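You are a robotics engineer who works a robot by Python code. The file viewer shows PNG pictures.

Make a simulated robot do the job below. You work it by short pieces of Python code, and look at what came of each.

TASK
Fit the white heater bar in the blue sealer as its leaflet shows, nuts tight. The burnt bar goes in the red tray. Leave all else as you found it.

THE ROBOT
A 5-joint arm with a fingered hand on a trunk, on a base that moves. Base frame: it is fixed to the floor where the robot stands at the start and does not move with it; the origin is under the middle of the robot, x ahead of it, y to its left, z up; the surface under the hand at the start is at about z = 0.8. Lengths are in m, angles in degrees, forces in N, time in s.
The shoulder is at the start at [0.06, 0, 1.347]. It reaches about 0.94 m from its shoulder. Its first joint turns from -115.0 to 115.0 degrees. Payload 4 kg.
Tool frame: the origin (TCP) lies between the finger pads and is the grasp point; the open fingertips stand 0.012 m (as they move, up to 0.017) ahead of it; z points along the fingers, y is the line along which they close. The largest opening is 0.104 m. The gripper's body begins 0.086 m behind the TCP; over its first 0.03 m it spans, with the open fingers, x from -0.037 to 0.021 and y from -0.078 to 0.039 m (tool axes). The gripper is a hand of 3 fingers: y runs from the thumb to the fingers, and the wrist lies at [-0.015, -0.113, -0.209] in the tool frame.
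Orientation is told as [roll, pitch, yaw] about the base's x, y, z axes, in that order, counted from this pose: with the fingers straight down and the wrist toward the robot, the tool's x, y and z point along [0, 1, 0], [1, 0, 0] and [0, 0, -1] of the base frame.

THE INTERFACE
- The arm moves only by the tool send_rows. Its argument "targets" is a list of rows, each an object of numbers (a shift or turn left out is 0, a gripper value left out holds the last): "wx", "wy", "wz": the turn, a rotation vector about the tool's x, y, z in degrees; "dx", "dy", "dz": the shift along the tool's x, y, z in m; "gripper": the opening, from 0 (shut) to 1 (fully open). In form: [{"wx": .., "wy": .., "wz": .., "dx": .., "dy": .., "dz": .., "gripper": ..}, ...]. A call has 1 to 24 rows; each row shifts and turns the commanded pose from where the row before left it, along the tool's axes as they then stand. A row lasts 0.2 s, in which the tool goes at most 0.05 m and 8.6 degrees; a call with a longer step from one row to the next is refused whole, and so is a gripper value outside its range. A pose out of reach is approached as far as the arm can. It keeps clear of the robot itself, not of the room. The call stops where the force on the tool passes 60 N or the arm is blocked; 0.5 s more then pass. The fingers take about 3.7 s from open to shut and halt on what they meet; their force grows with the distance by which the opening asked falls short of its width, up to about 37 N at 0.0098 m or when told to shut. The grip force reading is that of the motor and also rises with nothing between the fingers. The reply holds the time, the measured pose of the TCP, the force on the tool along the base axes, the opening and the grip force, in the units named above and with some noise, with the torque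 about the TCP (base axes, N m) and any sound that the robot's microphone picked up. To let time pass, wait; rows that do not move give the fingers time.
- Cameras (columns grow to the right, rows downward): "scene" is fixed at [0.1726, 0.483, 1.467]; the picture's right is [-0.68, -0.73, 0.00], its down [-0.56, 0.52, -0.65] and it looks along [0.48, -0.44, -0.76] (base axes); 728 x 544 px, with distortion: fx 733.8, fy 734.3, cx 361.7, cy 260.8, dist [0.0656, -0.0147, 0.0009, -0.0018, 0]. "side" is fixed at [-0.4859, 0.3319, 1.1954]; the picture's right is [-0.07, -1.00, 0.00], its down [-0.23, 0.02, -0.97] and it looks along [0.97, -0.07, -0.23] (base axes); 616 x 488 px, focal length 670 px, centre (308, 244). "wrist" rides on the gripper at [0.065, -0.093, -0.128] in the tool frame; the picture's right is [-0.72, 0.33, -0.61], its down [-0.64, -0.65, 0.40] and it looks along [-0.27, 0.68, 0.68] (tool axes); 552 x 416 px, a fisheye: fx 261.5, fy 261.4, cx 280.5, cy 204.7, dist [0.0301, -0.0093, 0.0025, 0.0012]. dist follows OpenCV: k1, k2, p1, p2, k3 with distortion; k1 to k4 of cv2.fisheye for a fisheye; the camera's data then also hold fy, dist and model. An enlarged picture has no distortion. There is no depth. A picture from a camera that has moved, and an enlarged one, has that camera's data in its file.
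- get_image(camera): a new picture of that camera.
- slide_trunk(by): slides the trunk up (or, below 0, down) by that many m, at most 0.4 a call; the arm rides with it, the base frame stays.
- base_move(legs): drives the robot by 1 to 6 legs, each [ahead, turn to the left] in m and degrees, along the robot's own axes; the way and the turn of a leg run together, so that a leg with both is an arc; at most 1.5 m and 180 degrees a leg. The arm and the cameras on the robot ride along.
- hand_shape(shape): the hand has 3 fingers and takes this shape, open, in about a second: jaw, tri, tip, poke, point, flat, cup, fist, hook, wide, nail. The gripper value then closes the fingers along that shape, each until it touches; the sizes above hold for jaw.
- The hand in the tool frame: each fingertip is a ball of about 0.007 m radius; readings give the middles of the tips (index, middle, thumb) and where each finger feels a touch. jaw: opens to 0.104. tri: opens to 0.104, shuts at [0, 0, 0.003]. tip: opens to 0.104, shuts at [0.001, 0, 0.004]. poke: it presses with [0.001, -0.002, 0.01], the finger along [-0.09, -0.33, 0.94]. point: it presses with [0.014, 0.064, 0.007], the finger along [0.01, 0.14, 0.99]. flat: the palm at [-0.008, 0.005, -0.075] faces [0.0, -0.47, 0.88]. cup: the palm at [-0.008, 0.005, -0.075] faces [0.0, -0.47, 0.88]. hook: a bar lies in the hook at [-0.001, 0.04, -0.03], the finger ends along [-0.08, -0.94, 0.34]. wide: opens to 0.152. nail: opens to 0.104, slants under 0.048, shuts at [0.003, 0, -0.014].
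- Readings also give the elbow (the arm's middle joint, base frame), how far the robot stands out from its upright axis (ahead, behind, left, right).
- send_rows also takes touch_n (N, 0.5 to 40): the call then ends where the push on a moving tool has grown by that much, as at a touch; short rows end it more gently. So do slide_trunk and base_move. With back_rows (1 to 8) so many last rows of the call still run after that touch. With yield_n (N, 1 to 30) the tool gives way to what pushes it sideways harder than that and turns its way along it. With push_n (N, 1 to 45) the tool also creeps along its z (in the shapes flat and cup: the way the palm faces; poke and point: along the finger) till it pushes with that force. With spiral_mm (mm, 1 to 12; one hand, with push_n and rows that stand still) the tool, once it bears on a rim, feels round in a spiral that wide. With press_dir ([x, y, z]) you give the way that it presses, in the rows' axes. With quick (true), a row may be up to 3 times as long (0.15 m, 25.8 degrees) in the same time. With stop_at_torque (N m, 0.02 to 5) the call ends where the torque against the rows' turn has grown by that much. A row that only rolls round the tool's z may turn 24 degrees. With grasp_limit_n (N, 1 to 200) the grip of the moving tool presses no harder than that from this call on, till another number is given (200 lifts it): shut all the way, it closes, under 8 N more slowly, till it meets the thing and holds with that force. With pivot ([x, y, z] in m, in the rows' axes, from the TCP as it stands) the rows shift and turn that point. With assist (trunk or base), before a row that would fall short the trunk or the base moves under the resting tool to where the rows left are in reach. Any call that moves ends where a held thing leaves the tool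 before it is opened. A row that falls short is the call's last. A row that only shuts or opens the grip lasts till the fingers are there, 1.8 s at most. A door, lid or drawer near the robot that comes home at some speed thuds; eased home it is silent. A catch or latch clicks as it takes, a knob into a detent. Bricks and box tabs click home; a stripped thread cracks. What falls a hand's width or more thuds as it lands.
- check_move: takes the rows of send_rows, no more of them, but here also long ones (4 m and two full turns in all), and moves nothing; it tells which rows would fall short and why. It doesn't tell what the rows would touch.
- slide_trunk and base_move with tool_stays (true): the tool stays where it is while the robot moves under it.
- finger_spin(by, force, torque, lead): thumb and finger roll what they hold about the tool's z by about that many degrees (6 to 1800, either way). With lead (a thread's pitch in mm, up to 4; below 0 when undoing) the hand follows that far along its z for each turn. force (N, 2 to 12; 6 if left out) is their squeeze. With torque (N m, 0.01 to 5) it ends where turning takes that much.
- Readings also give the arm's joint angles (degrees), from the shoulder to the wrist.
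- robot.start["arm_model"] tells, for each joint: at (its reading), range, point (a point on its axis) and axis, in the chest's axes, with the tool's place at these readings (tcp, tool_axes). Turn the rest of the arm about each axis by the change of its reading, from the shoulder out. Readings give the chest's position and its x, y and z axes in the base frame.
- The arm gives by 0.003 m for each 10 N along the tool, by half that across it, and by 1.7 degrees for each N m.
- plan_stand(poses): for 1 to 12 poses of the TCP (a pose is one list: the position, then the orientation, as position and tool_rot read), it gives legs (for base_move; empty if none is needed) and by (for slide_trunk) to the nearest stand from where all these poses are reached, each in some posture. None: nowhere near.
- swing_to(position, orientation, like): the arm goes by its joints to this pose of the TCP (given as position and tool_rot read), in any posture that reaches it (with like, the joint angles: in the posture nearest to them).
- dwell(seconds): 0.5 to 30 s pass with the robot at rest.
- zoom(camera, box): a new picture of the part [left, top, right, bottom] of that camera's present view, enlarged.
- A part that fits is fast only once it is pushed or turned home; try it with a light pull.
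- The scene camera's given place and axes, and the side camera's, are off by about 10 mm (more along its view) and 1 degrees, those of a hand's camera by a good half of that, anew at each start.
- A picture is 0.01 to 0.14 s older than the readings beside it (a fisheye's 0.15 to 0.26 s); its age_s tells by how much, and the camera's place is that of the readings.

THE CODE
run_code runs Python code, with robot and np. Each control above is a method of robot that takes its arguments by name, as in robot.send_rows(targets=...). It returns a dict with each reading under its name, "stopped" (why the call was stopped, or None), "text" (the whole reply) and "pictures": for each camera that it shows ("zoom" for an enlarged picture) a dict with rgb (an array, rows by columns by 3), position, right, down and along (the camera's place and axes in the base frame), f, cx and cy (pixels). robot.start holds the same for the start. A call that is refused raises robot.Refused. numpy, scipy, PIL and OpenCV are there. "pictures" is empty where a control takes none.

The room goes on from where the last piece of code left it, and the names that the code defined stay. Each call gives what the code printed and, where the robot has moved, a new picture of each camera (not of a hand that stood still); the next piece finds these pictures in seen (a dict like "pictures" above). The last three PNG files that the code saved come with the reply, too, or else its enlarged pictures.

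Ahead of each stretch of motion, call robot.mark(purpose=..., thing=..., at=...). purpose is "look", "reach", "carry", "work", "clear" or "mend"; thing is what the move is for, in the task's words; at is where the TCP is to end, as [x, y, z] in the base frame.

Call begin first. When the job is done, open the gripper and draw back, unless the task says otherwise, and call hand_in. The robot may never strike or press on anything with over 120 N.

Request:
begin()

```text
The code runs in /workdir/runs/start0.
time_s: 0.0
position: [0.2793, 0.1836, 0.8793]
tool_rot: [3.1, -28.3, 33.8]
contact_force: [0.1, 0.2, 0.0]
torque: [-0.04, 0.02, 0.0]
opening: 0.1035
grasp_force: 0.0
shape: jaw
fingertips: [[0.0067, 0.058, 0.0027], [-0.0111, 0.0589, 0.0039], [0.0002, -0.0587, 0.0018]]
joint angles: [-36.4, 97.5, 0.0, 132.3, 0.0, -115.2, 3.0]
elbow: [0.3264, 0.1994, 1.2652]
trunk travel left (down, up): [-0.86, 0.13]
robot x, y, heading: [0.0008, -0.0002, 0.0]
stands out: [0.411, 0.286, 0.326, 0.326]
chest position: [0.0002, -0.0008, 1.348]
chest axes: [[1.0, 0.0, 0.0], [0.0, 1.0, -0.0002], [0.0, 0.0002, 1.0]]
at 0 s; pictures: scene, wrist, side
```

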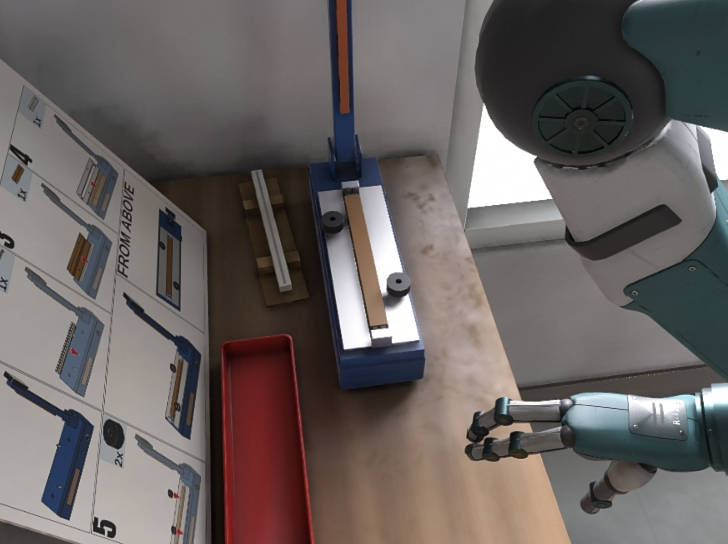

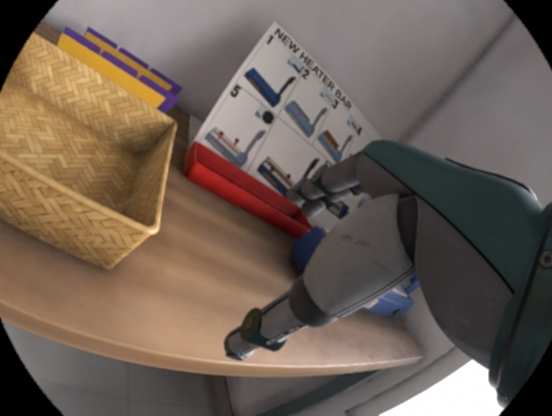

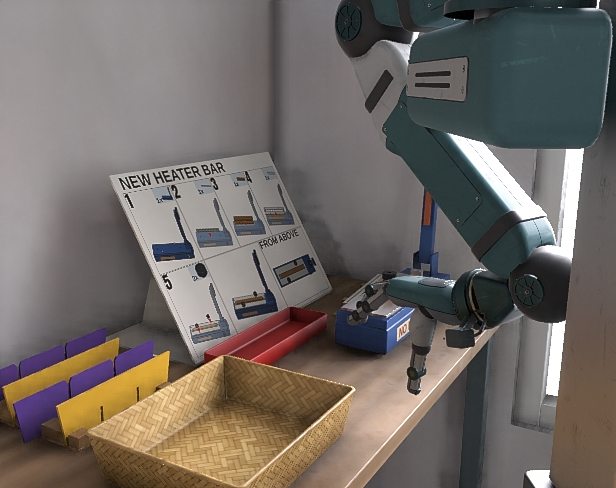

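```python
import json
print({k:v for k,v in robot.start.items() if k not in('pictures','text')})
from PIL import Image
def sv(p,name,scale=1):
    im=Image.fromarray(p['rgb'] if isinstance(p,dict) else p)
    if scale!=1: im=im.resize((int(im.width*scale),int(im.height*scale)),Image.LANCZOS)
    im.save(name)
r=robot.zoom(camera='side',box=[100,140,340,370]); sv(r['pictures']['zoom'],'a.png'); print({k:v for k,v in r['pictures']['zoom'].items() if k!='rgb'}, r['pictures']['zoom']['rgb'].shape)
r=robot.zoom(camera='scene',box=[0,50,240,330]); sv(r['pictures']['zoom'],'b.png')
r=robot.zoom(camera='scene',box=[220,140,460,400]); sv(r['pictures']['zoom'],'c.png')
```

```text
{'stopped': None, 'time_s': 0.0, 'position': [0.2793, 0.1836, 0.8793], 'tool_rot': [3.1, -28.3, 33.8], 'contact_force': [0.1, 0.2, 0.0], 'torque': [-0.04, 0.02, 0.0], 'opening': 0.1035, 'grasp_force': 0.0, 'shape': 'jaw', 'fingertips': [[0.0067, 0.058, 0.0027], [-0.0111, 0.0589, 0.0039], [0.0002, -0.0587, 0.0018]], 'joint angles': [-36.4, 97.5, 0.0, 132.3, 0.0, -115.2, 3.0], 'elbow': [0.3264, 0.1994, 1.2652], 'trunk travel left (down, up)': [-0.86, 0.13], 'robot x, y, heading': [0.0008, -0.0002, 0.0], 'stands out': [0.411, 0.286, 0.326, 0.326], 'chest position': [0.0002, -0.0008, 1.348], 'chest axes': [[1.0, 0.0, 0.0], [0.0, 1.0, -0.0002], [0.0, 0.0002, 1.0]], 'arm_model': {'at': [-36.43, 97.47, 0.0, 132.34, 0.0, -115.17, 3.01], 'range': [[-112.0, 112.0], [-18.0, 155.0], [0.0, 0.0], [2.0, 147.0], [0.0, 0.0], [-115.0, 115.0], [-172.0, 172.0]], 'point': [[0.06, -0.0002, -0.0999], [0.06, -0.0002, 0.0001], [0.1412, 0.0597, -0.0132], [0.3268, 0.1968, -0.0811], [0.2764, 0.1596, -0.1829], [0.1282, 0.0502, -0.3385], [0.1794, 0.088, -0.3677]], 'axis': [[0.0, 0.0002, -1.0], [-0.5939, 0.8045, 0.0001], [0.0, 0.0, 0.0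], [-0.5939, 0.8045, 0.0001], [0.0, 0.0, 0.0], [-0.5939, 0.8045, 0.0001], [0.7313, 0.5399, -0.4169]], 'slides': [False, False, False, False, False, False, False], 'tcp': [0.2788, 0.1824, -0.4679], 'tool_axes': [[-0.5754, 0.8164, 0.0479], [0.7326, 0.4885, 0.474], [0.3636, 0.3079, -0.8792]]}}
{'position': array([-0.4859,  0.3319,  1.1954]), 'right': array([-0.0671, -0.9977,  0.    ]), 'down': array([-0.2343,  0.0157, -0.972 ]), 'along': array([ 0.9699, -0.0652, -0.2348]), 'f': 1422.4, 'cx': 494.7, 'cy': 220.7, 'age_s': 0.034} (488, 616, 3)
at 0 s; pictures: a.png, b.png, c.png
```

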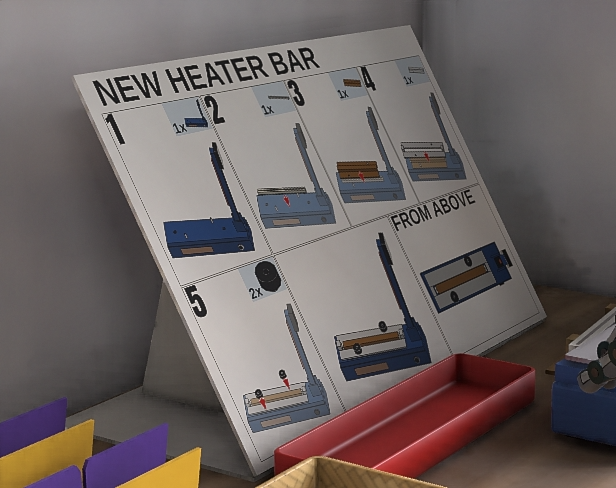

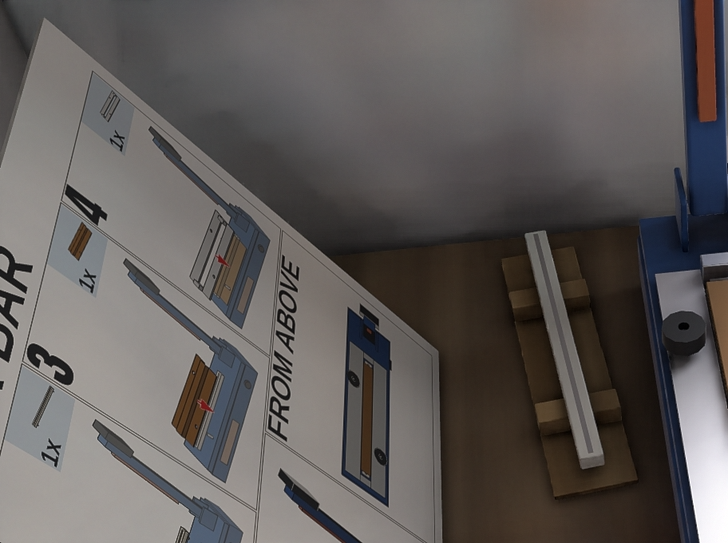

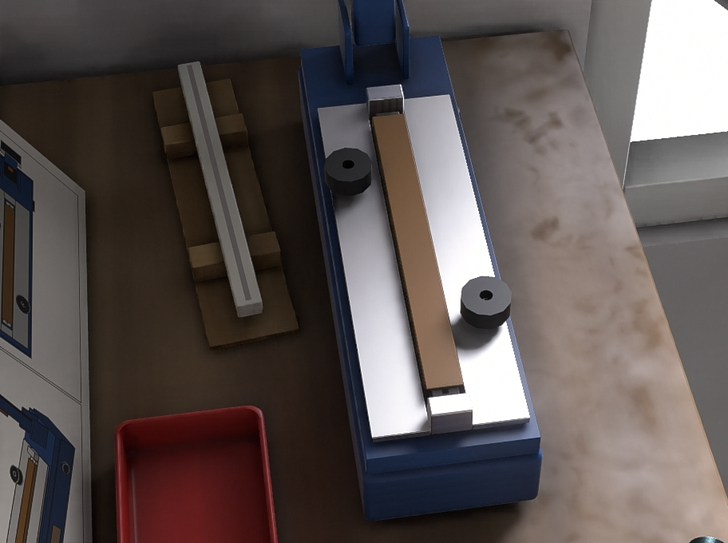

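```python
def Z(cam,box,name=None,rot=0):
    r=robot.zoom(camera=cam,box=box); p=r['pictures']['zoom']
    if name:
        im=Image.fromarray(p['rgb'])
        if rot: im=im.rotate(rot,expand=True,resample=Image.BICUBIC)
        im.save(name)
    return p
Z('scene',[10,90,140,230],'a.png',-90);Z('scene',[0,160,130,310],'b.png',-90);Z('scene',[0,250,120,400],'c.png',-90)
```

```text
at 0 s; pictures: a.png, b.png, c.png
```

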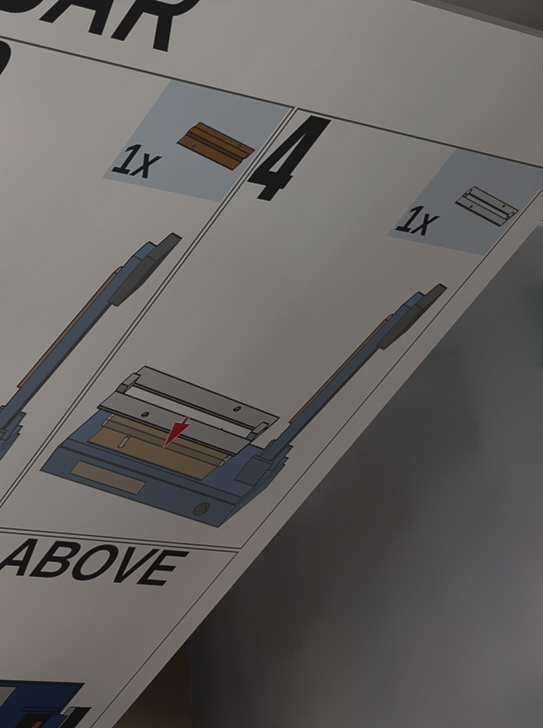

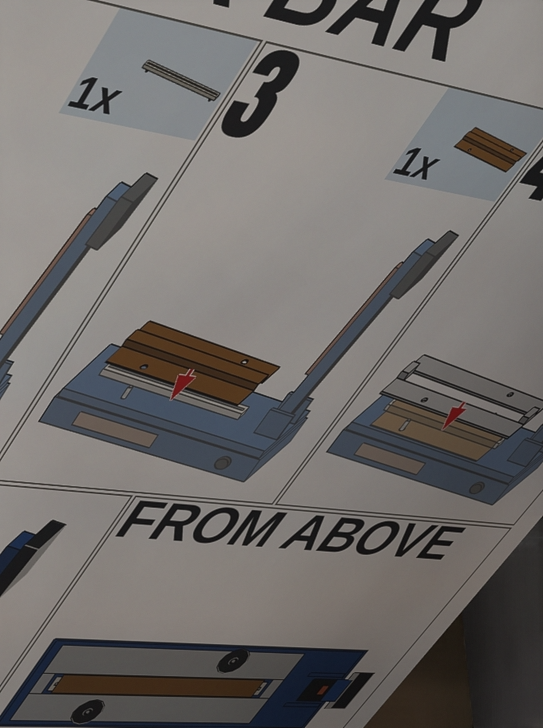

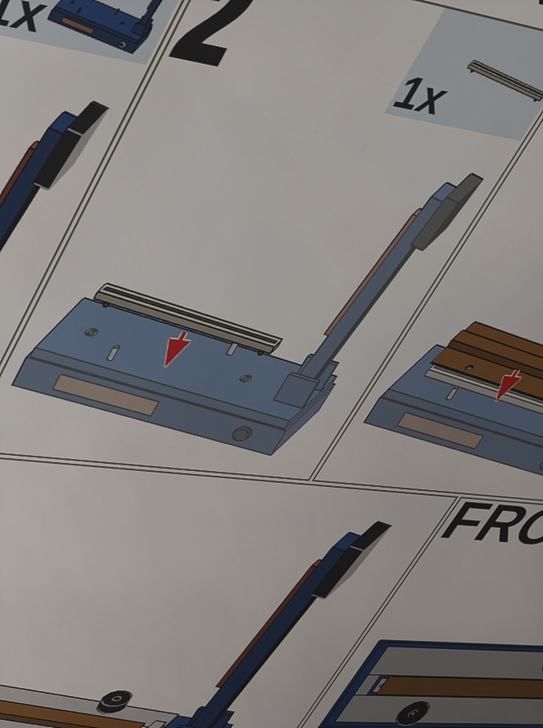

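```python
Z('scene',[0,360,110,520],'a.png',-90);Z('scene',[100,280,215,450],'b.png',-90);Z('scene',[90,410,215,544],'c.png',-90)
```

```text
at 0 s; pictures: a.png, b.png, c.png
```

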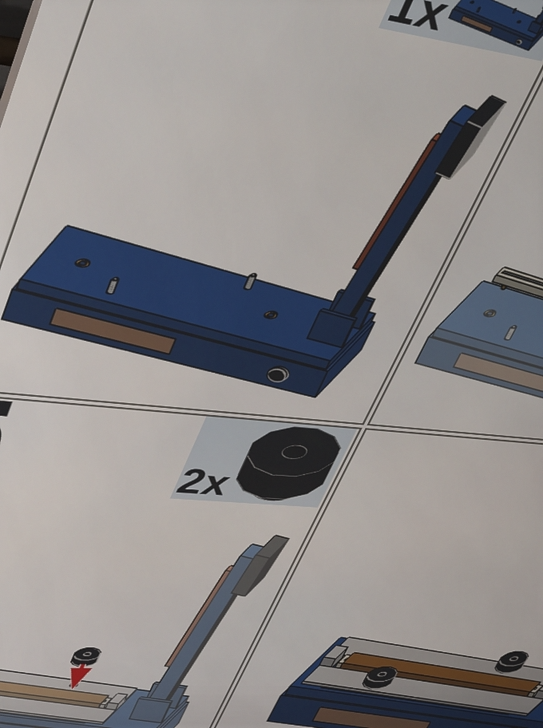

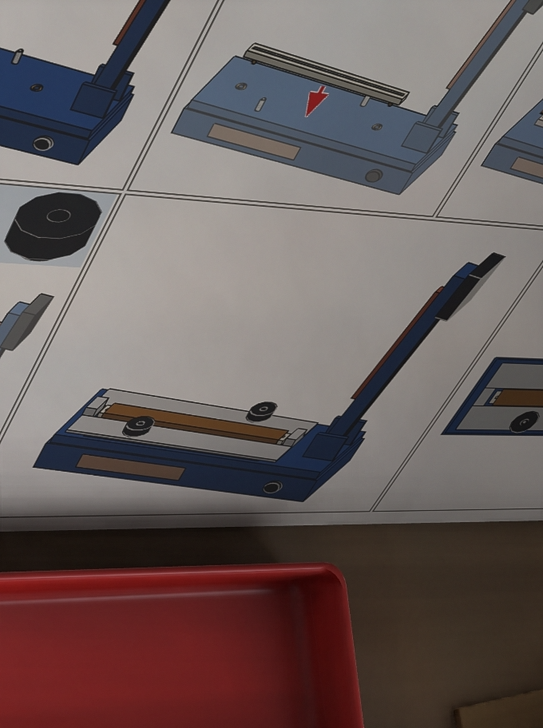

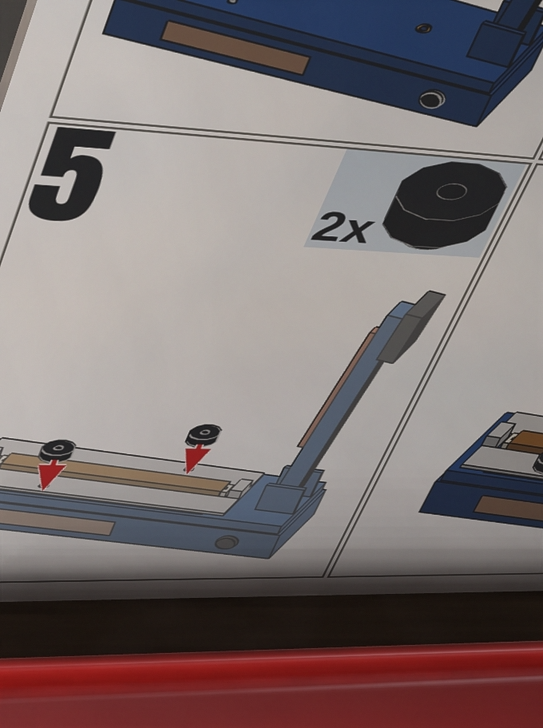

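```python
Z('side',[140,180,240,265],'a.png');Z('side',[210,160,310,245],'b.png');Z('side',[220,235,330,325],'c.png')
```

```text
at 0 s; pictures: a.png, b.png, c.png
```

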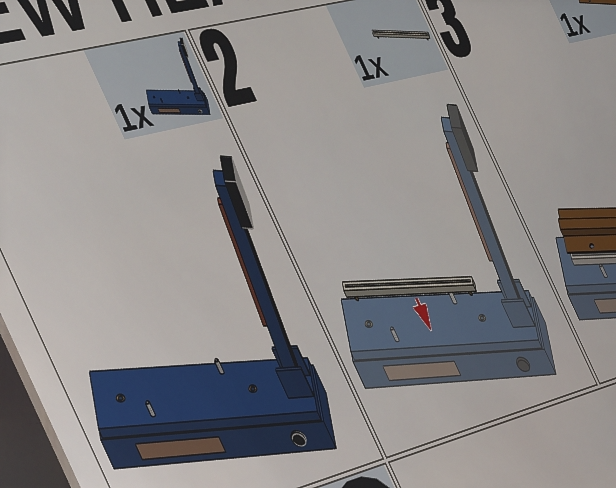

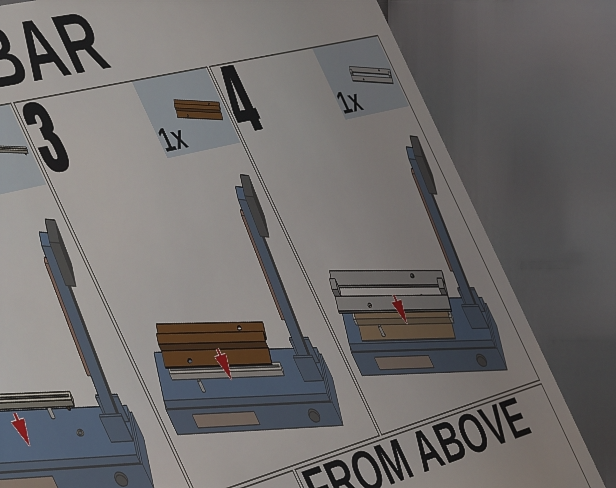

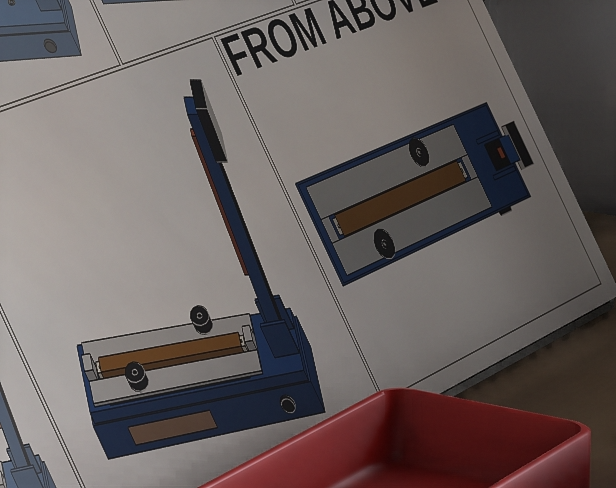

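```python
P={}
P['s1']=Z('scene',[300,160,420,260],'a.png');P['s2']=Z('scene',[320,260,440,360],'b.png');P['d1']=Z('side',[320,250,440,365],'c.png')
```

```text
at 0 s; pictures: a.png, b.png, c.png
```

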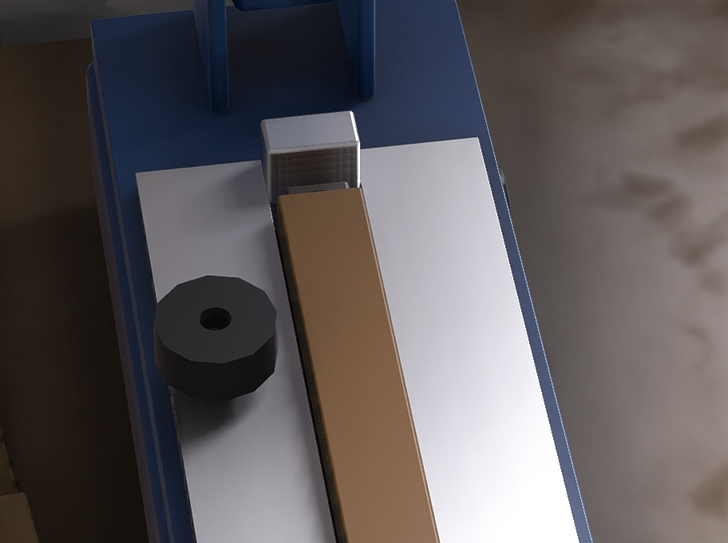

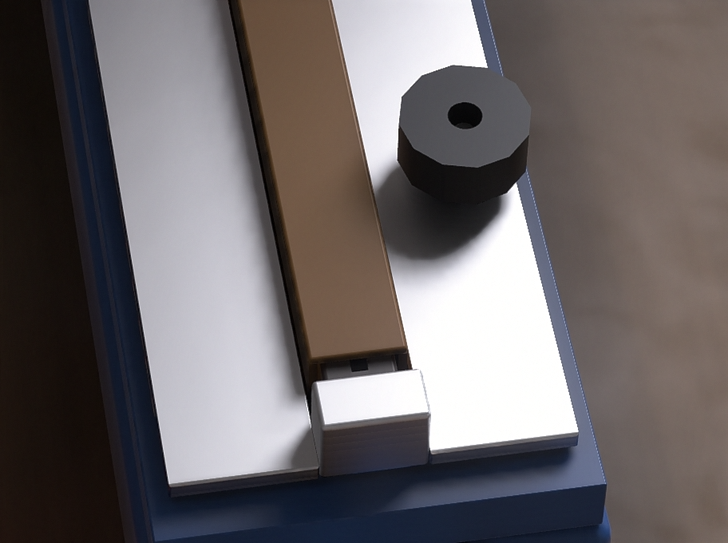

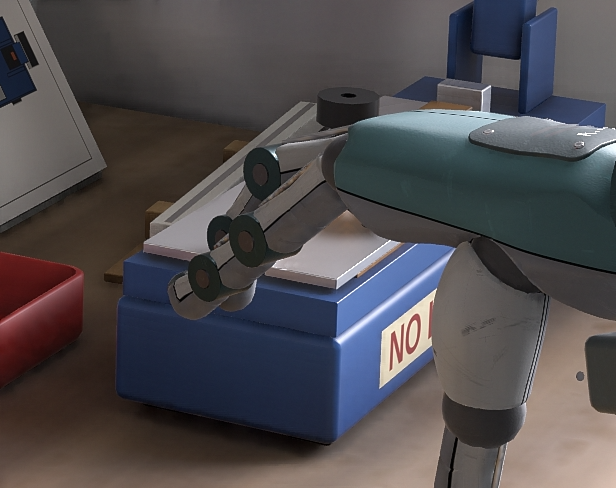

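```python
P['s3']=Z('scene',[220,160,320,320],'a.png');Z('scene',[60,150,130,230],'b.png',-90);Z('scene',[45,300,115,400],'c.png',-90)
```

```text
at 0 s; pictures: a.png, b.png, c.png
```

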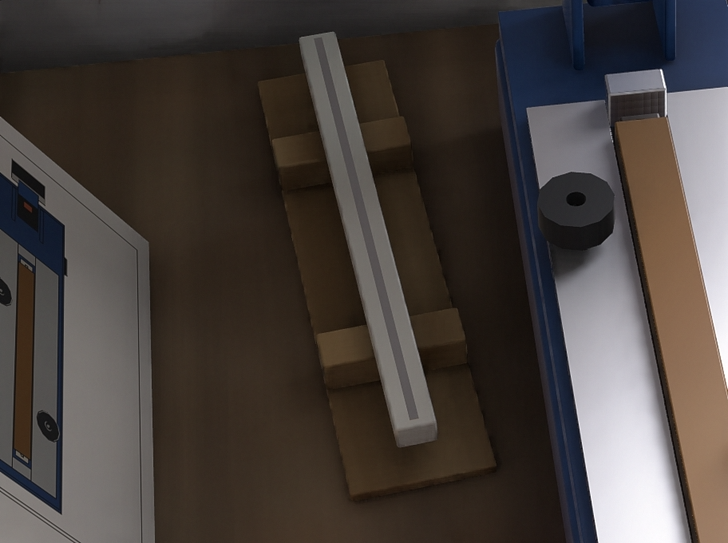

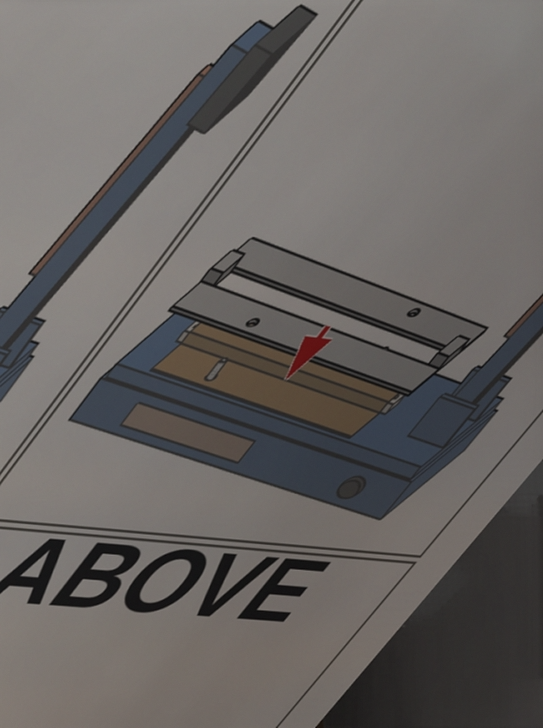

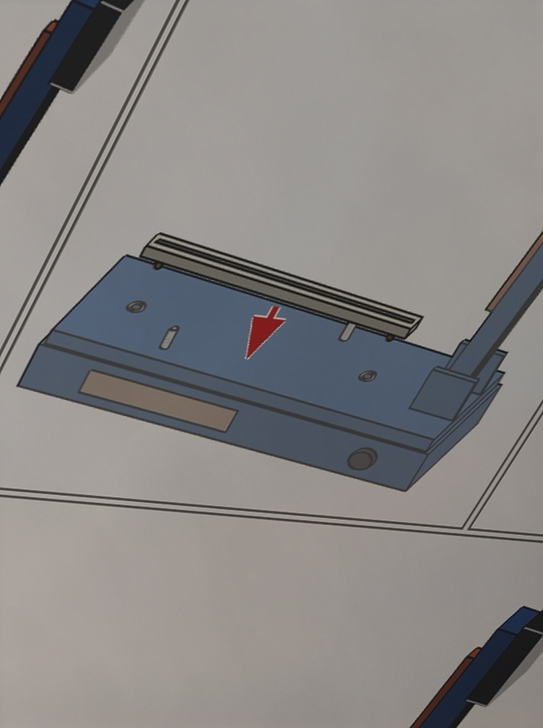

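```python
import cv2
from scipy.spatial.transform import Rotation as Rot
np.set_printoptions(precision=4,suppress=True)
S0=robot.start['pictures']
for k,p in S0.items(): print(k,{a:b for a,b in p.items() if a!='rgb'})
for k,p in P.items(): print(k,{a:b for a,b in p.items() if a in('f','cx','cy')})
def camR(p): return np.array([p['right'],p['down'],p['along']]).T
def norm_xy(p,uv):
    uv=np.array(uv,float).reshape(-1,1,2)
    K=np.array([[p['f'],0,p['cx']],[0,p.get('fy',p['f']),p['cy']],[0,0,1.]])
    if p.get('dist') is None: return ((uv[:,0]-K[:2,2])/np.array([K[0,0],K[1,1]]))
    if 'fish' in str(p.get('model')): return cv2.fisheye.undistortPoints(uv,K,np.array(p['dist'],float))[:,0]
    return cv2.undistortPoints(uv,K,np.array(p['dist'],float))[:,0]
def ray(p,uv):
    n=norm_xy(p,uv)[0]; d=camR(p)@np.array([n[0],n[1],1.]); return np.array(p['position'],float),d/np.linalg.norm(d)
def atz(p,uv,z):
    o,d=ray(p,uv); return o+d*(z-o[2])/d[2]
def tri(obs):
    A=np.zeros((3,3));b=np.zeros(3);rs=[ray(p,uv) for p,uv in obs]
    for o,d in rs:
        M=np.eye(3)-np.outer(d,d);A+=M;b+=M@o
    x=np.linalg.solve(A,b)
    return x,[round(float(np.linalg.norm(np.cross(x-o,d))),4) for o,d in rs]
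print('far nut',tri([(P['s1'],(214,318)),(P['d1'],(348,95))]))
print('frame corner near R',tri([(P['s2'],(578,433)),(P['d1'],(335,280))]))
print('frame corner near L',tri([(P['s2'],(169,486)),(P['d1'],(144,244))]))
print('body corner',tri([(P['s2'],(606,485)),(P['d1'],(337,303))]))
print('far tab corner',tri([(P['s1'],(358,141)),(P['d1'],(482,92))]))
print('stand corner',tri([(P['s3'],(351,497)),(P['d1'],(104,275))]))
```

```text
scene {'position': array([0.1726, 0.483 , 1.467 ]), 'right': array([-0.6804, -0.7329,  0.    ]), 'down': array([-0.555 ,  0.5152, -0.6531]), 'along': array([ 0.4786, -0.4444, -0.7573]), 'f': 733.8, 'cx': 361.7, 'cy': 260.8, 'fy': 734.3, 'dist': array([ 0.0656, -0.0147,  0.0009, -0.0018,  0.    ]), 'model': 'radial', 'age_s': 0.039}
wrist {'position': array([0.1283, 0.1518, 0.9507]), 'right': array([ 0.4279, -0.6169,  0.6605]), 'down': array([ 0.0371, -0.7182, -0.6949]), 'along': array([ 0.9031,  0.3219, -0.2844]), 'f': 261.5, 'cx': 280.5, 'cy': 204.7, 'fy': 261.4, 'dist': array([ 0.0301, -0.0093,  0.0025,  0.0012]), 'model': 'fisheye', 'age_s': 0.247}
side {'position': array([-0.4859,  0.3319,  1.1954]), 'right': array([-0.0671, -0.9977,  0.    ]), 'down': array([-0.2343,  0.0157, -0.972 ]), 'along': array([ 0.9699, -0.0652, -0.2348]), 'f': 670.4, 'cx': 308.0, 'cy': 244.0, 'age_s': 0.034}
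s1 {'f': 3989.6, 'cx': 372.9, 'cy': 547.3}
s2 {'f': 3989.6, 'cx': 264.4, 'cy': 4.4}
d1 {'f': 2844.8, 'cx': 2.5, 'cy': -25.5}
s3 {'f': 2494.8, 'cx': 674.7, 'cy': 341.9}
far nut (array([0.6139, 0.1176, 0.8764]), [0.0003, 0.0003])
frame corner near R (array([0.4411, 0.1543, 0.8595]), [0.0007, 0.0007])
frame corner near L (array([0.4839, 0.2166, 0.8592]), [0.0012, 0.0012])
body corner (array([0.4319, 0.1555, 0.8542]), [0.0011, 0.0011])
far tab corner (array([0.6371, 0.0563, 0.8701]), [0.0002, 0.0002])
stand corner (array([0.618 , 0.2167, 0.7998]), [0.001, 0.001])
at 0 s; pictures: none, as the robot has not moved
```

```python
zf=0.8595
c=[atz(P['s2'],(578,433),zf),atz(P['s2'],(169,486),zf),atz(P['s1'],(136,173),zf),atz(P['s1'],(478,138),zf)]
for i in range(4): print(c[i],np.linalg.norm(c[i]-c[(i+1)%4]),np.degrees(np.arctan2(*(c[(i+1)%4]-c[i])[1::-1])))
C=np.mean(c,0);print('C',C)
u=(c[2]-c[1]+c[3]-c[0]);u/=np.linalg.norm(u);v=np.array([-u[1],u[0],0]);print(u,v,np.degrees(np.arctan2(v[1],v[0])))
def loc(x): return np.array([(x-C)@u,(x-C)@v,x[2]])
print('nutfar',loc(atz(P['s1'],(214,318),.8764)),atz(P['s1'],(214,318),.8764),'nutnear',loc(atz(P['s2'],(464,115),.8764)),atz(P['s2'],(464,115),.8764))
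print('nut dia',np.linalg.norm(atz(P['s2'],(398,125),.8764)-atz(P['s2'],(531,107),.8764)))
for n,pp in [('s2',[(313,383),(420,370),(429,412),(322,425)]),('s1',[(263,120),(352,112),(358,141),(269,150)])]:
    print('tab',[loc(atz(P[n],q,.8701)) for q in pp])
for n,pp in [('s2',[(312,359),(406,349)]),('s1',[(279,196),(362,188)])]:
    print('cover',[loc(atz(P[n],q,.868)) for q in pp])
print('white',[loc(atz(P['s3'],q,.825)) for q in [(300,37),(334,32),(436,422),(394,430)]])
print('stand',[loc(atz(P['s3'],q,.80)) for q in [(258,82),(385,61),(496,466),(351,497)]])
sc=S0['scene']
print('table',[loc(atz(sc,q,.797)) for q in [(438,152),(520,390),(570,543),(160,179)]])
print('tray',[loc(atz(sc,q,.83)) for q in [(221,342),(291,335),(313,543),(222,543)]])
print('leaflet',[loc(atz(sc,q,.80)) for q in [(207,231),(210,543)]])
print('robot',loc(np.array([0,0,0.])),'tcp',loc(np.array(robot.start['position'])))
print('cam scene',loc(sc['position']),'side',loc(S0['side']['position']))
Z('side',[300,150,616,488],'a.png');Z('scene',[260,0,480,200],'b.png');sv(S0['wrist'],'c.png',2)
```

```text
[0.4409 0.1551 0.8595] 0.07598678194132447 55.95783398445537
[0.4835 0.218  0.8595] 0.22658202953249693 -34.12695412908583
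[0.671  0.0909 0.8595] 0.07582986543060537 -124.46104138665109
[0.6281 0.0284 0.8595] 0.22602748165707998 145.91312837257317
C [0.5559 0.1231 0.8595]
[ 0.828  -0.5607 -0.    ] [0.5607 0.828  0.    ] 55.89306256672825
nutfar [0.0507 0.0282 0.8764] [0.6137 0.118  0.8764] nutnear [-0.0491 -0.028   0.8764] [0.4995 0.1275 0.8764]
nut dia 0.02591390615601498
tab [array([-0.102 ,  0.0097,  0.8701]), array([-0.1021, -0.0101,  0.8701]), array([-0.1116, -0.0101,  0.8701]), array([-0.1114,  0.0096,  0.8701])]
tab [array([0.1146, 0.0095, 0.8701]), array([ 0.1142, -0.01  ,  0.8701]), array([ 0.1049, -0.01  ,  0.8701]), array([0.1051, 0.0095, 0.8701])]
cover [array([-0.0952,  0.0088,  0.868 ]), array([-0.0956, -0.0087,  0.868 ])]
cover [array([0.0928, 0.009 , 0.868 ]), array([ 0.0925, -0.0089,  0.868 ])]
white [array([0.2009, 0.116 , 0.825 ]), array([0.2017, 0.1031, 0.825 ]), array([0.0055, 0.082 , 0.825 ]), array([0.0042, 0.096 , 0.825 ])]
stand [array([0.2055, 0.1348, 0.8   ]), array([0.2099, 0.0852, 0.8   ]), array([0.0037, 0.0636, 0.8   ]), array([-0.002,  0.113,  0.8  ])]
table [array([ 0.2317, -0.1394,  0.797 ]), array([-0.1489, -0.1412,  0.797 ]), array([-0.3064, -0.139 ,  0.797 ]), array([0.234 , 0.2371, 0.797 ])]
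tray [array([-0.0643,  0.1612,  0.83  ]), array([-0.0667,  0.0885,  0.83  ]), array([-0.2843,  0.0887,  0.83  ]), array([-0.2719,  0.1652,  0.83  ])]
leaflet [array([0.1267, 0.1773, 0.8   ]), array([-0.2585,  0.1796,  0.8   ])]
robot [-0.3912 -0.4136  0.    ] tcp [-0.2629 -0.105   0.8793]
cam scene [-0.5192  0.0831  1.467 ] side [-0.9797 -0.4113  1.1954]
at 0 s; pictures: a.png, b.png, c.png
```

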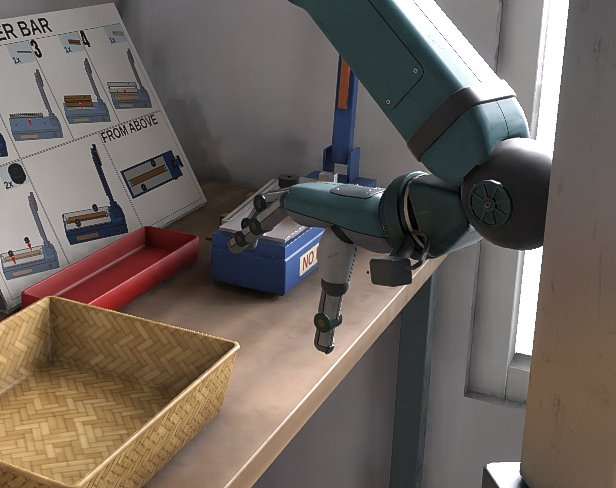

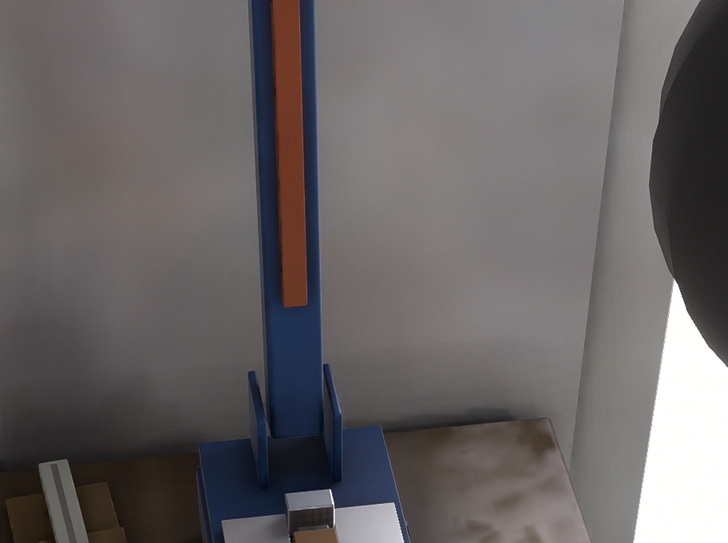

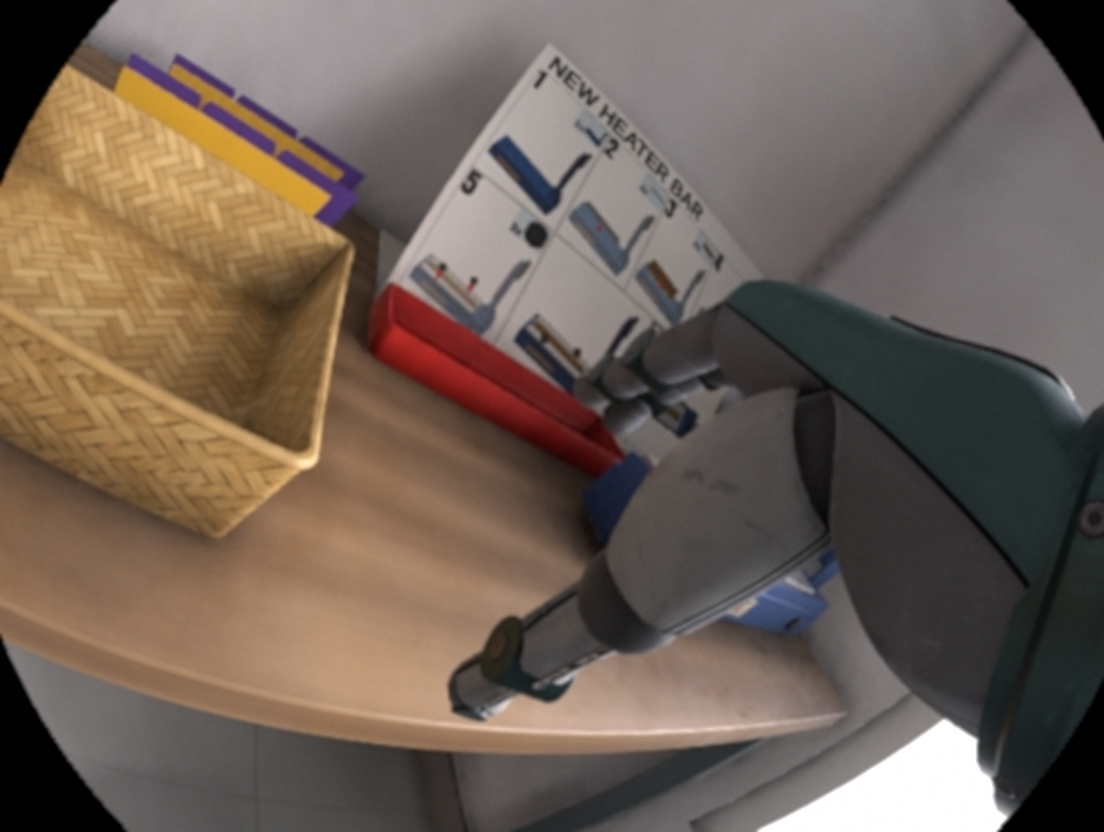

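```python
P['w1']=Z('scene',[420,120,620,290],'a.png');P['w2']=Z('side',[440,300,616,488],'b.png');P['w3']=Z('side',[380,180,480,290],'c.png')
```

```text
at 0 s; pictures: a.png, b.png, c.png
```

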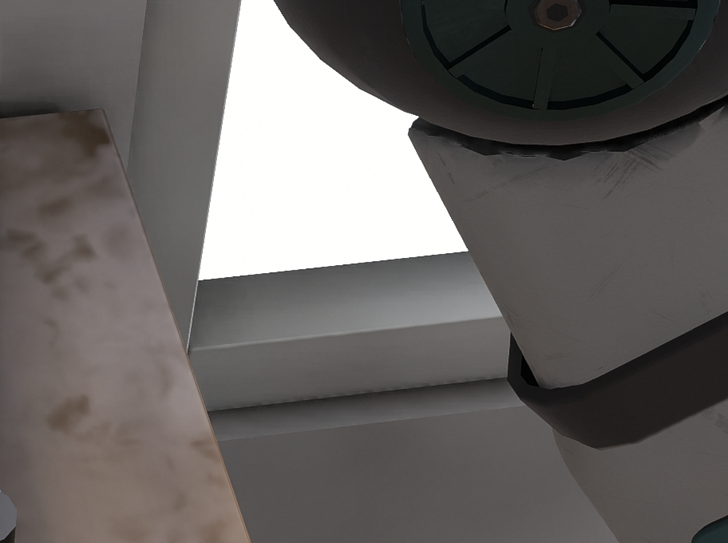

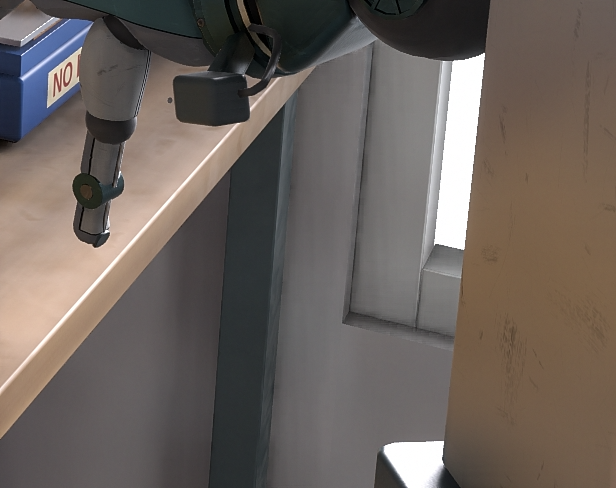

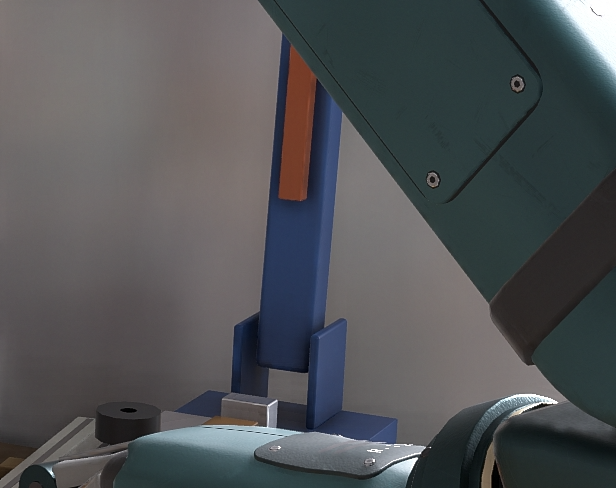

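```python
P['w4']=Z('scene',[490,330,728,544],'a.png');P['w5']=Z('scene',[260,0,480,200],'b.png');P['w6']=Z('wrist',[100,280,480,416],'c.png')
```

```text
at 0 s; pictures: a.png, b.png, c.png
```

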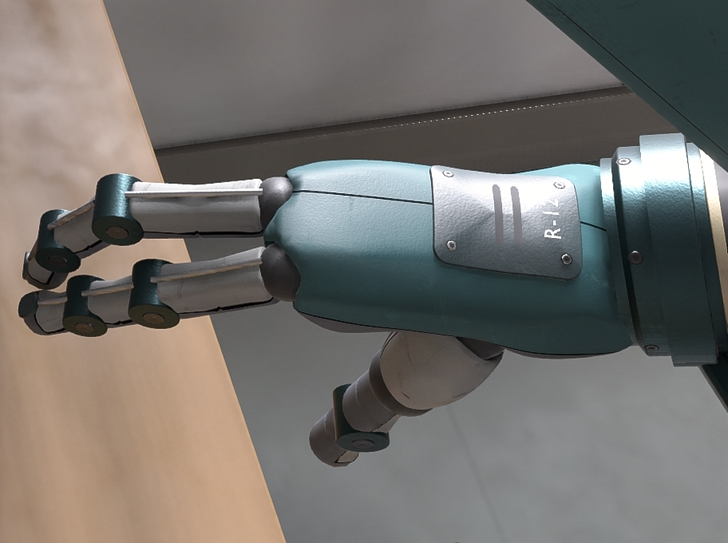

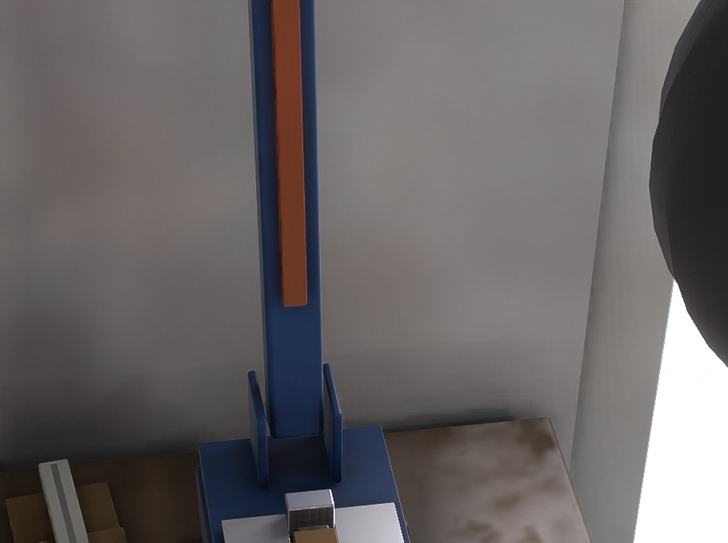

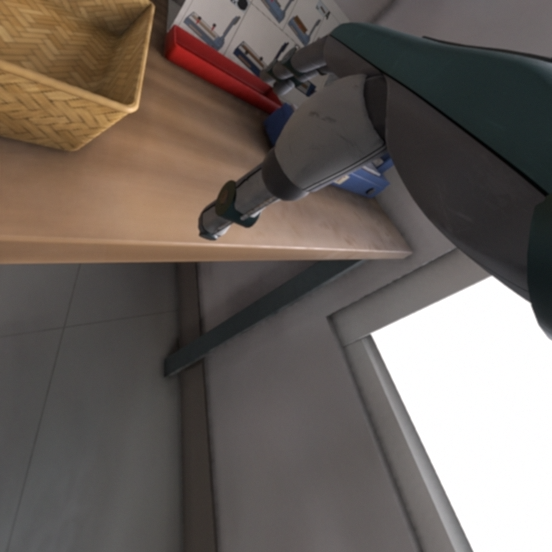

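```python
def T(*obs):
    x,e=tri([(P[k] if isinstance(k,str) else k,q) for k,q in obs]); return loc(x),e
print('glass corner',T(('w1',(199,280)),('w2',(435,244)),('w6',(370,335))))
print('frame inner corner',T(('w1',(189,350)),('w2',(422,269))))
print('recess corner',T(('w2',(343,322)),('w6',(327,316))))
print('floor line',[loc(atz(P['w6'],q,0)) for q in [(175,270),(182,400),(183,540)]])
print('leg foot',[loc(atz(P['w6'],q,0)) for q in [(165,376),(164,358),(172,376)]])
print('skirting bottom',[loc(atz(P['w4'],q,0)) for q in [(190,250)]])
print('orange',T(('w5',(284,306)),('w3',(279,200))),T(('w5',(307,305)),('w3',(300,201))))
print('arm bottom',T(('w5',(272,437)),('w3',(260,366))))
def atv(p,uv,vv):
    o,d=ray(p,uv); return o+d*(vv-(o-C)@v)/(d@v)
def atu(p,uv,uu):
    o,d=ray(p,uv); return o+d*(uu-(o-C)@u)/(d@u)
print('orange hi',loc(atv(P['w3'],(290,48),0.005)),loc(atv(P['w3'],(279,200),0.005)))
print('leg side',[loc(atu(P['w2'],q,0.17)) for q in [(231,170),(210,486),(257,486),(267,486)]])
print('basket',[loc(atz(S0['side'],q,0.8)) for q in [(341,436),(285,487)]], T((S0['side'],(354,389)),(S0['wrist'],(157,231))),T((S0['side'],(224,357)),(S0['wrist'],(175,124))))
print('tray',T((S0['side'],(205,353)),(S0['wrist'],(196,143))),T((S0['side'],(326,313)),(S0['scene'],(291,336))))
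print('leaflet top',T((S0['side'],(110,175)),(S0['wrist'],(275,22))))
print('table corner',T(('w1',(104,110)),('w6',(412,251))))
```

```text
glass corner (array([ 0.2884, -0.2112,  0.6135]), [0.0072, 0.0074, 0.003])
frame inner corner (array([ 0.2608, -0.2053,  0.5979]), [0.0011, 0.0011])
recess corner (array([ 0.271 , -0.1532,  0.5399]), [0.0064, 0.0064])
floor line [array([0.2338, 0.1436, 0.    ]), array([ 0.2532, -0.1673,  0.    ]), array([ 0.2488, -0.3566,  0.    ])]
leg foot [array([ 0.1988, -0.1131,  0.    ]), array([ 0.1946, -0.0774, -0.    ]), array([ 0.2214, -0.1172,  0.    ])]
skirting bottom [array([ 0.1964, -0.4065,  0.    ])]
orange (array([0.1466, 0.0045, 0.9451]), [0.0005, 0.0005]) (array([ 0.1449, -0.0049,  0.946 ]), [0.0003, 0.0003])
arm bottom (array([0.1479, 0.0108, 0.8738]), [0.0002, 0.0002])
orange hi [0.1522 0.005  1.0064] [0.1468 0.005  0.9448]
leg side [array([ 0.17  , -0.0841,  0.6834]), array([ 0.17  , -0.0826,  0.4279]), array([ 0.17  , -0.1176,  0.4396]), array([ 0.17  , -0.1249,  0.442 ])]
basket [array([-0.3584, -0.0927,  0.8   ]), array([-0.4754, -0.0903,  0.8   ])] (array([-0.3334, -0.0954,  0.8501]), [0.0013, 0.0013]) (array([-0.3384,  0.0882,  0.8531]), [0.0019, 0.0019])
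tray (array([-0.2873,  0.1615,  0.8236]), [0.0011, 0.0011]) (array([-0.0658,  0.0883,  0.8274]), [0.0005, 0.0005])
leaflet top (array([-0.2886,  0.3226,  1.0663]), [0.0019, 0.0019])
table corner (array([ 0.2211, -0.1384,  0.8036]), [0.0023, 0.0023])
at 0 s; pictures: none, as the robot has not moved
```

```python
R0=np.array([[0,1,0],[1,0,0],[0,0,-1.]]).T
def Rtool(rpy): return Rot.from_euler('xyz',rpy,degrees=True).as_matrix()@R0
def rpy_of(R): return Rot.from_matrix(R@R0.T).as_euler('xyz',degrees=True)
AM=robot.start['arm_model']
print(Rtool(robot.start['tool_rot']).T)
def fk_chest(q):
    p=np.array(AM['tcp']);R=np.array(AM['tool_axes']).T
    for i in range(6,-1,-1):
        a=np.array(AM['axis'][i])
        if not a.any(): continue
        M=Rot.from_rotvec(a/np.linalg.norm(a)*np.radians(q[i]-AM['at'][i])).as_matrix();o=np.array(AM['point'][i])
        p=o+M@(p-o);R=M@R
    return p,R
for q in ([0,90,0,90,0,-37,0],[0,90,0,90,0,-37,10]):
    p,R=fk_chest(q);print(p,rpy_of(R))
r=robot.get_image(camera='side');print(r.keys());print(r['text'])
r=robot.zoom(camera='side',box=[0,0,100,100]);print(r.keys())
print(robot.plan_stand(poses=[[0.5559,0.1231,0.868,0,0,55.9]]))
```

```text
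[[-0.5768  0.8155  0.0476]
 [ 0.7317  0.4898  0.4741]
 [ 0.3633  0.3083 -0.8792]]
[ 0.5502  0.015  -0.6013] [ 0.0111  0.0057 -0.0002]
[ 0.5528  0.0209 -0.5994] [ 6.0091  0.4257 -7.9718]
dict_keys(['stopped', 'text', 'taken', 'pictures'])
taken
dict_keys(['stopped', 'text', '4.88 times; it has an f, cx and cy of its own', 'pictures'])
{'stopped': None, 'text': 'legs: None\nby: None', 'legs': None, 'by': None, 'pictures': {}}
at 0 s; pictures: scene, wrist, side, 029_zoom.png
```

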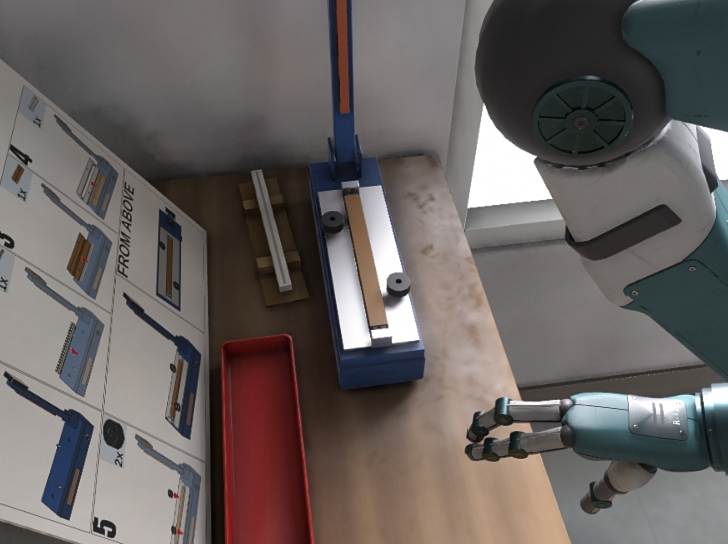

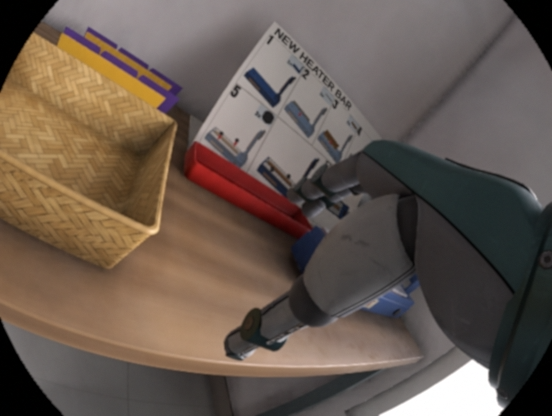

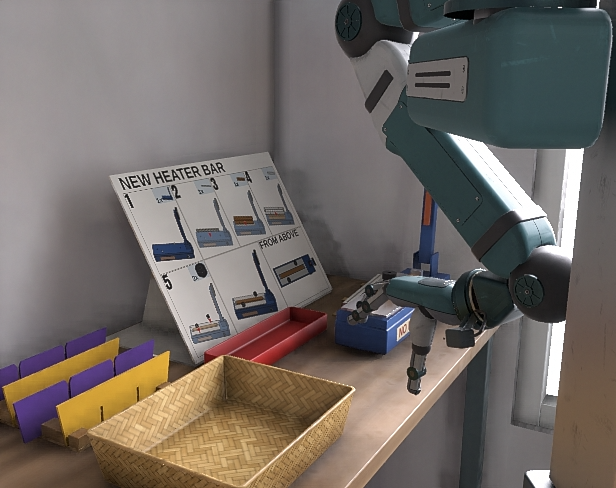

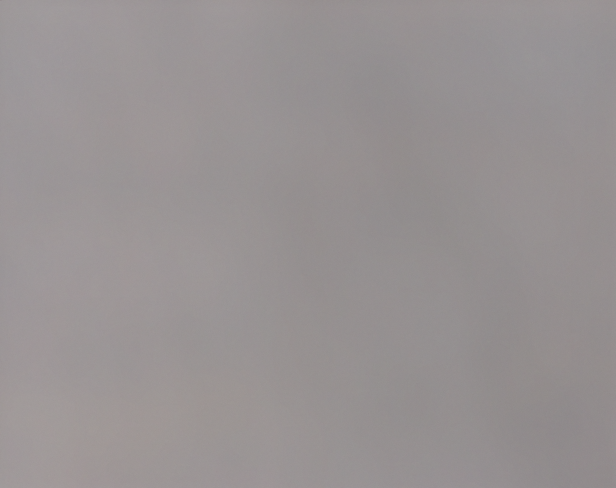

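```python
def W(uu,vv,z): x=C+uu*u+vv*v; x[2]=z; return x
for uu in (-0.2,-0.1,-0.06,-0.03,0):
  for yaw in (55.9,50,40):
    r=robot.plan_stand(poses=[list(W(uu,0,.868))+[0,0,yaw]]);print(uu,yaw,r['legs'],r['by'])
P['h0s']=Z('scene',[610,370,728,470],'a.png');P['h0d']=Z('side',[370,250,470,330],'b.png');P['h0f']=Z('scene',[455,380,575,475],'c.png')
```

```text
-0.2 55.9 [[0.0, -63.4], [0.1677, 0.0], [0.0, 63.4]] 0.0
-0.2 50 [[0.15, 0.0]] 0.0
-0.2 40 [[0.0, -90.0], [0.075, 0.0], [0.0, 90.0]] 0.0
-0.1 55.9 [[0.0, -56.3], [0.2704, 0.0], [0.0, 56.3]] 0.0
-0.1 50 [[0.0, -45.0], [0.2121, 0.0], [0.0, 45.0]] 0.0
-0.1 40 [[0.225, 0.0]] 0.0
-0.06 55.9 [[0.0, -63.4], [0.3354, 0.0], [0.0, 63.4]] 0.0
-0.06 50 [[0.0, -56.3], [0.2704, 0.0], [0.0, 56.3]] 0.0
-0.06 40 [[0.0, -90.0], [0.225, 0.0], [0.0, 90.0]] 0.0
-0.03 55.9 [[0.0, -26.6], [0.3354, 0.0], [0.0, 26.6]] 0.0
-0.03 50 [[0.0, -33.7], [0.2704, 0.0], [0.0, 18.7]] 0.0
-0.03 40 [[0.0, -45.0], [0.2121, 0.0], [0.0, 45.0]] 0.0
0 55.9 None None
0 50 [[0.0, -45.0], [0.3182, 0.0], [0.0, 45.0]] 0.0
0 40 [[0.0, -71.6], [0.2372, 0.0], [0.0, 56.6]] 0.0
at 0 s; pictures: scene, wrist, side, a.png, b.png, c.png
```

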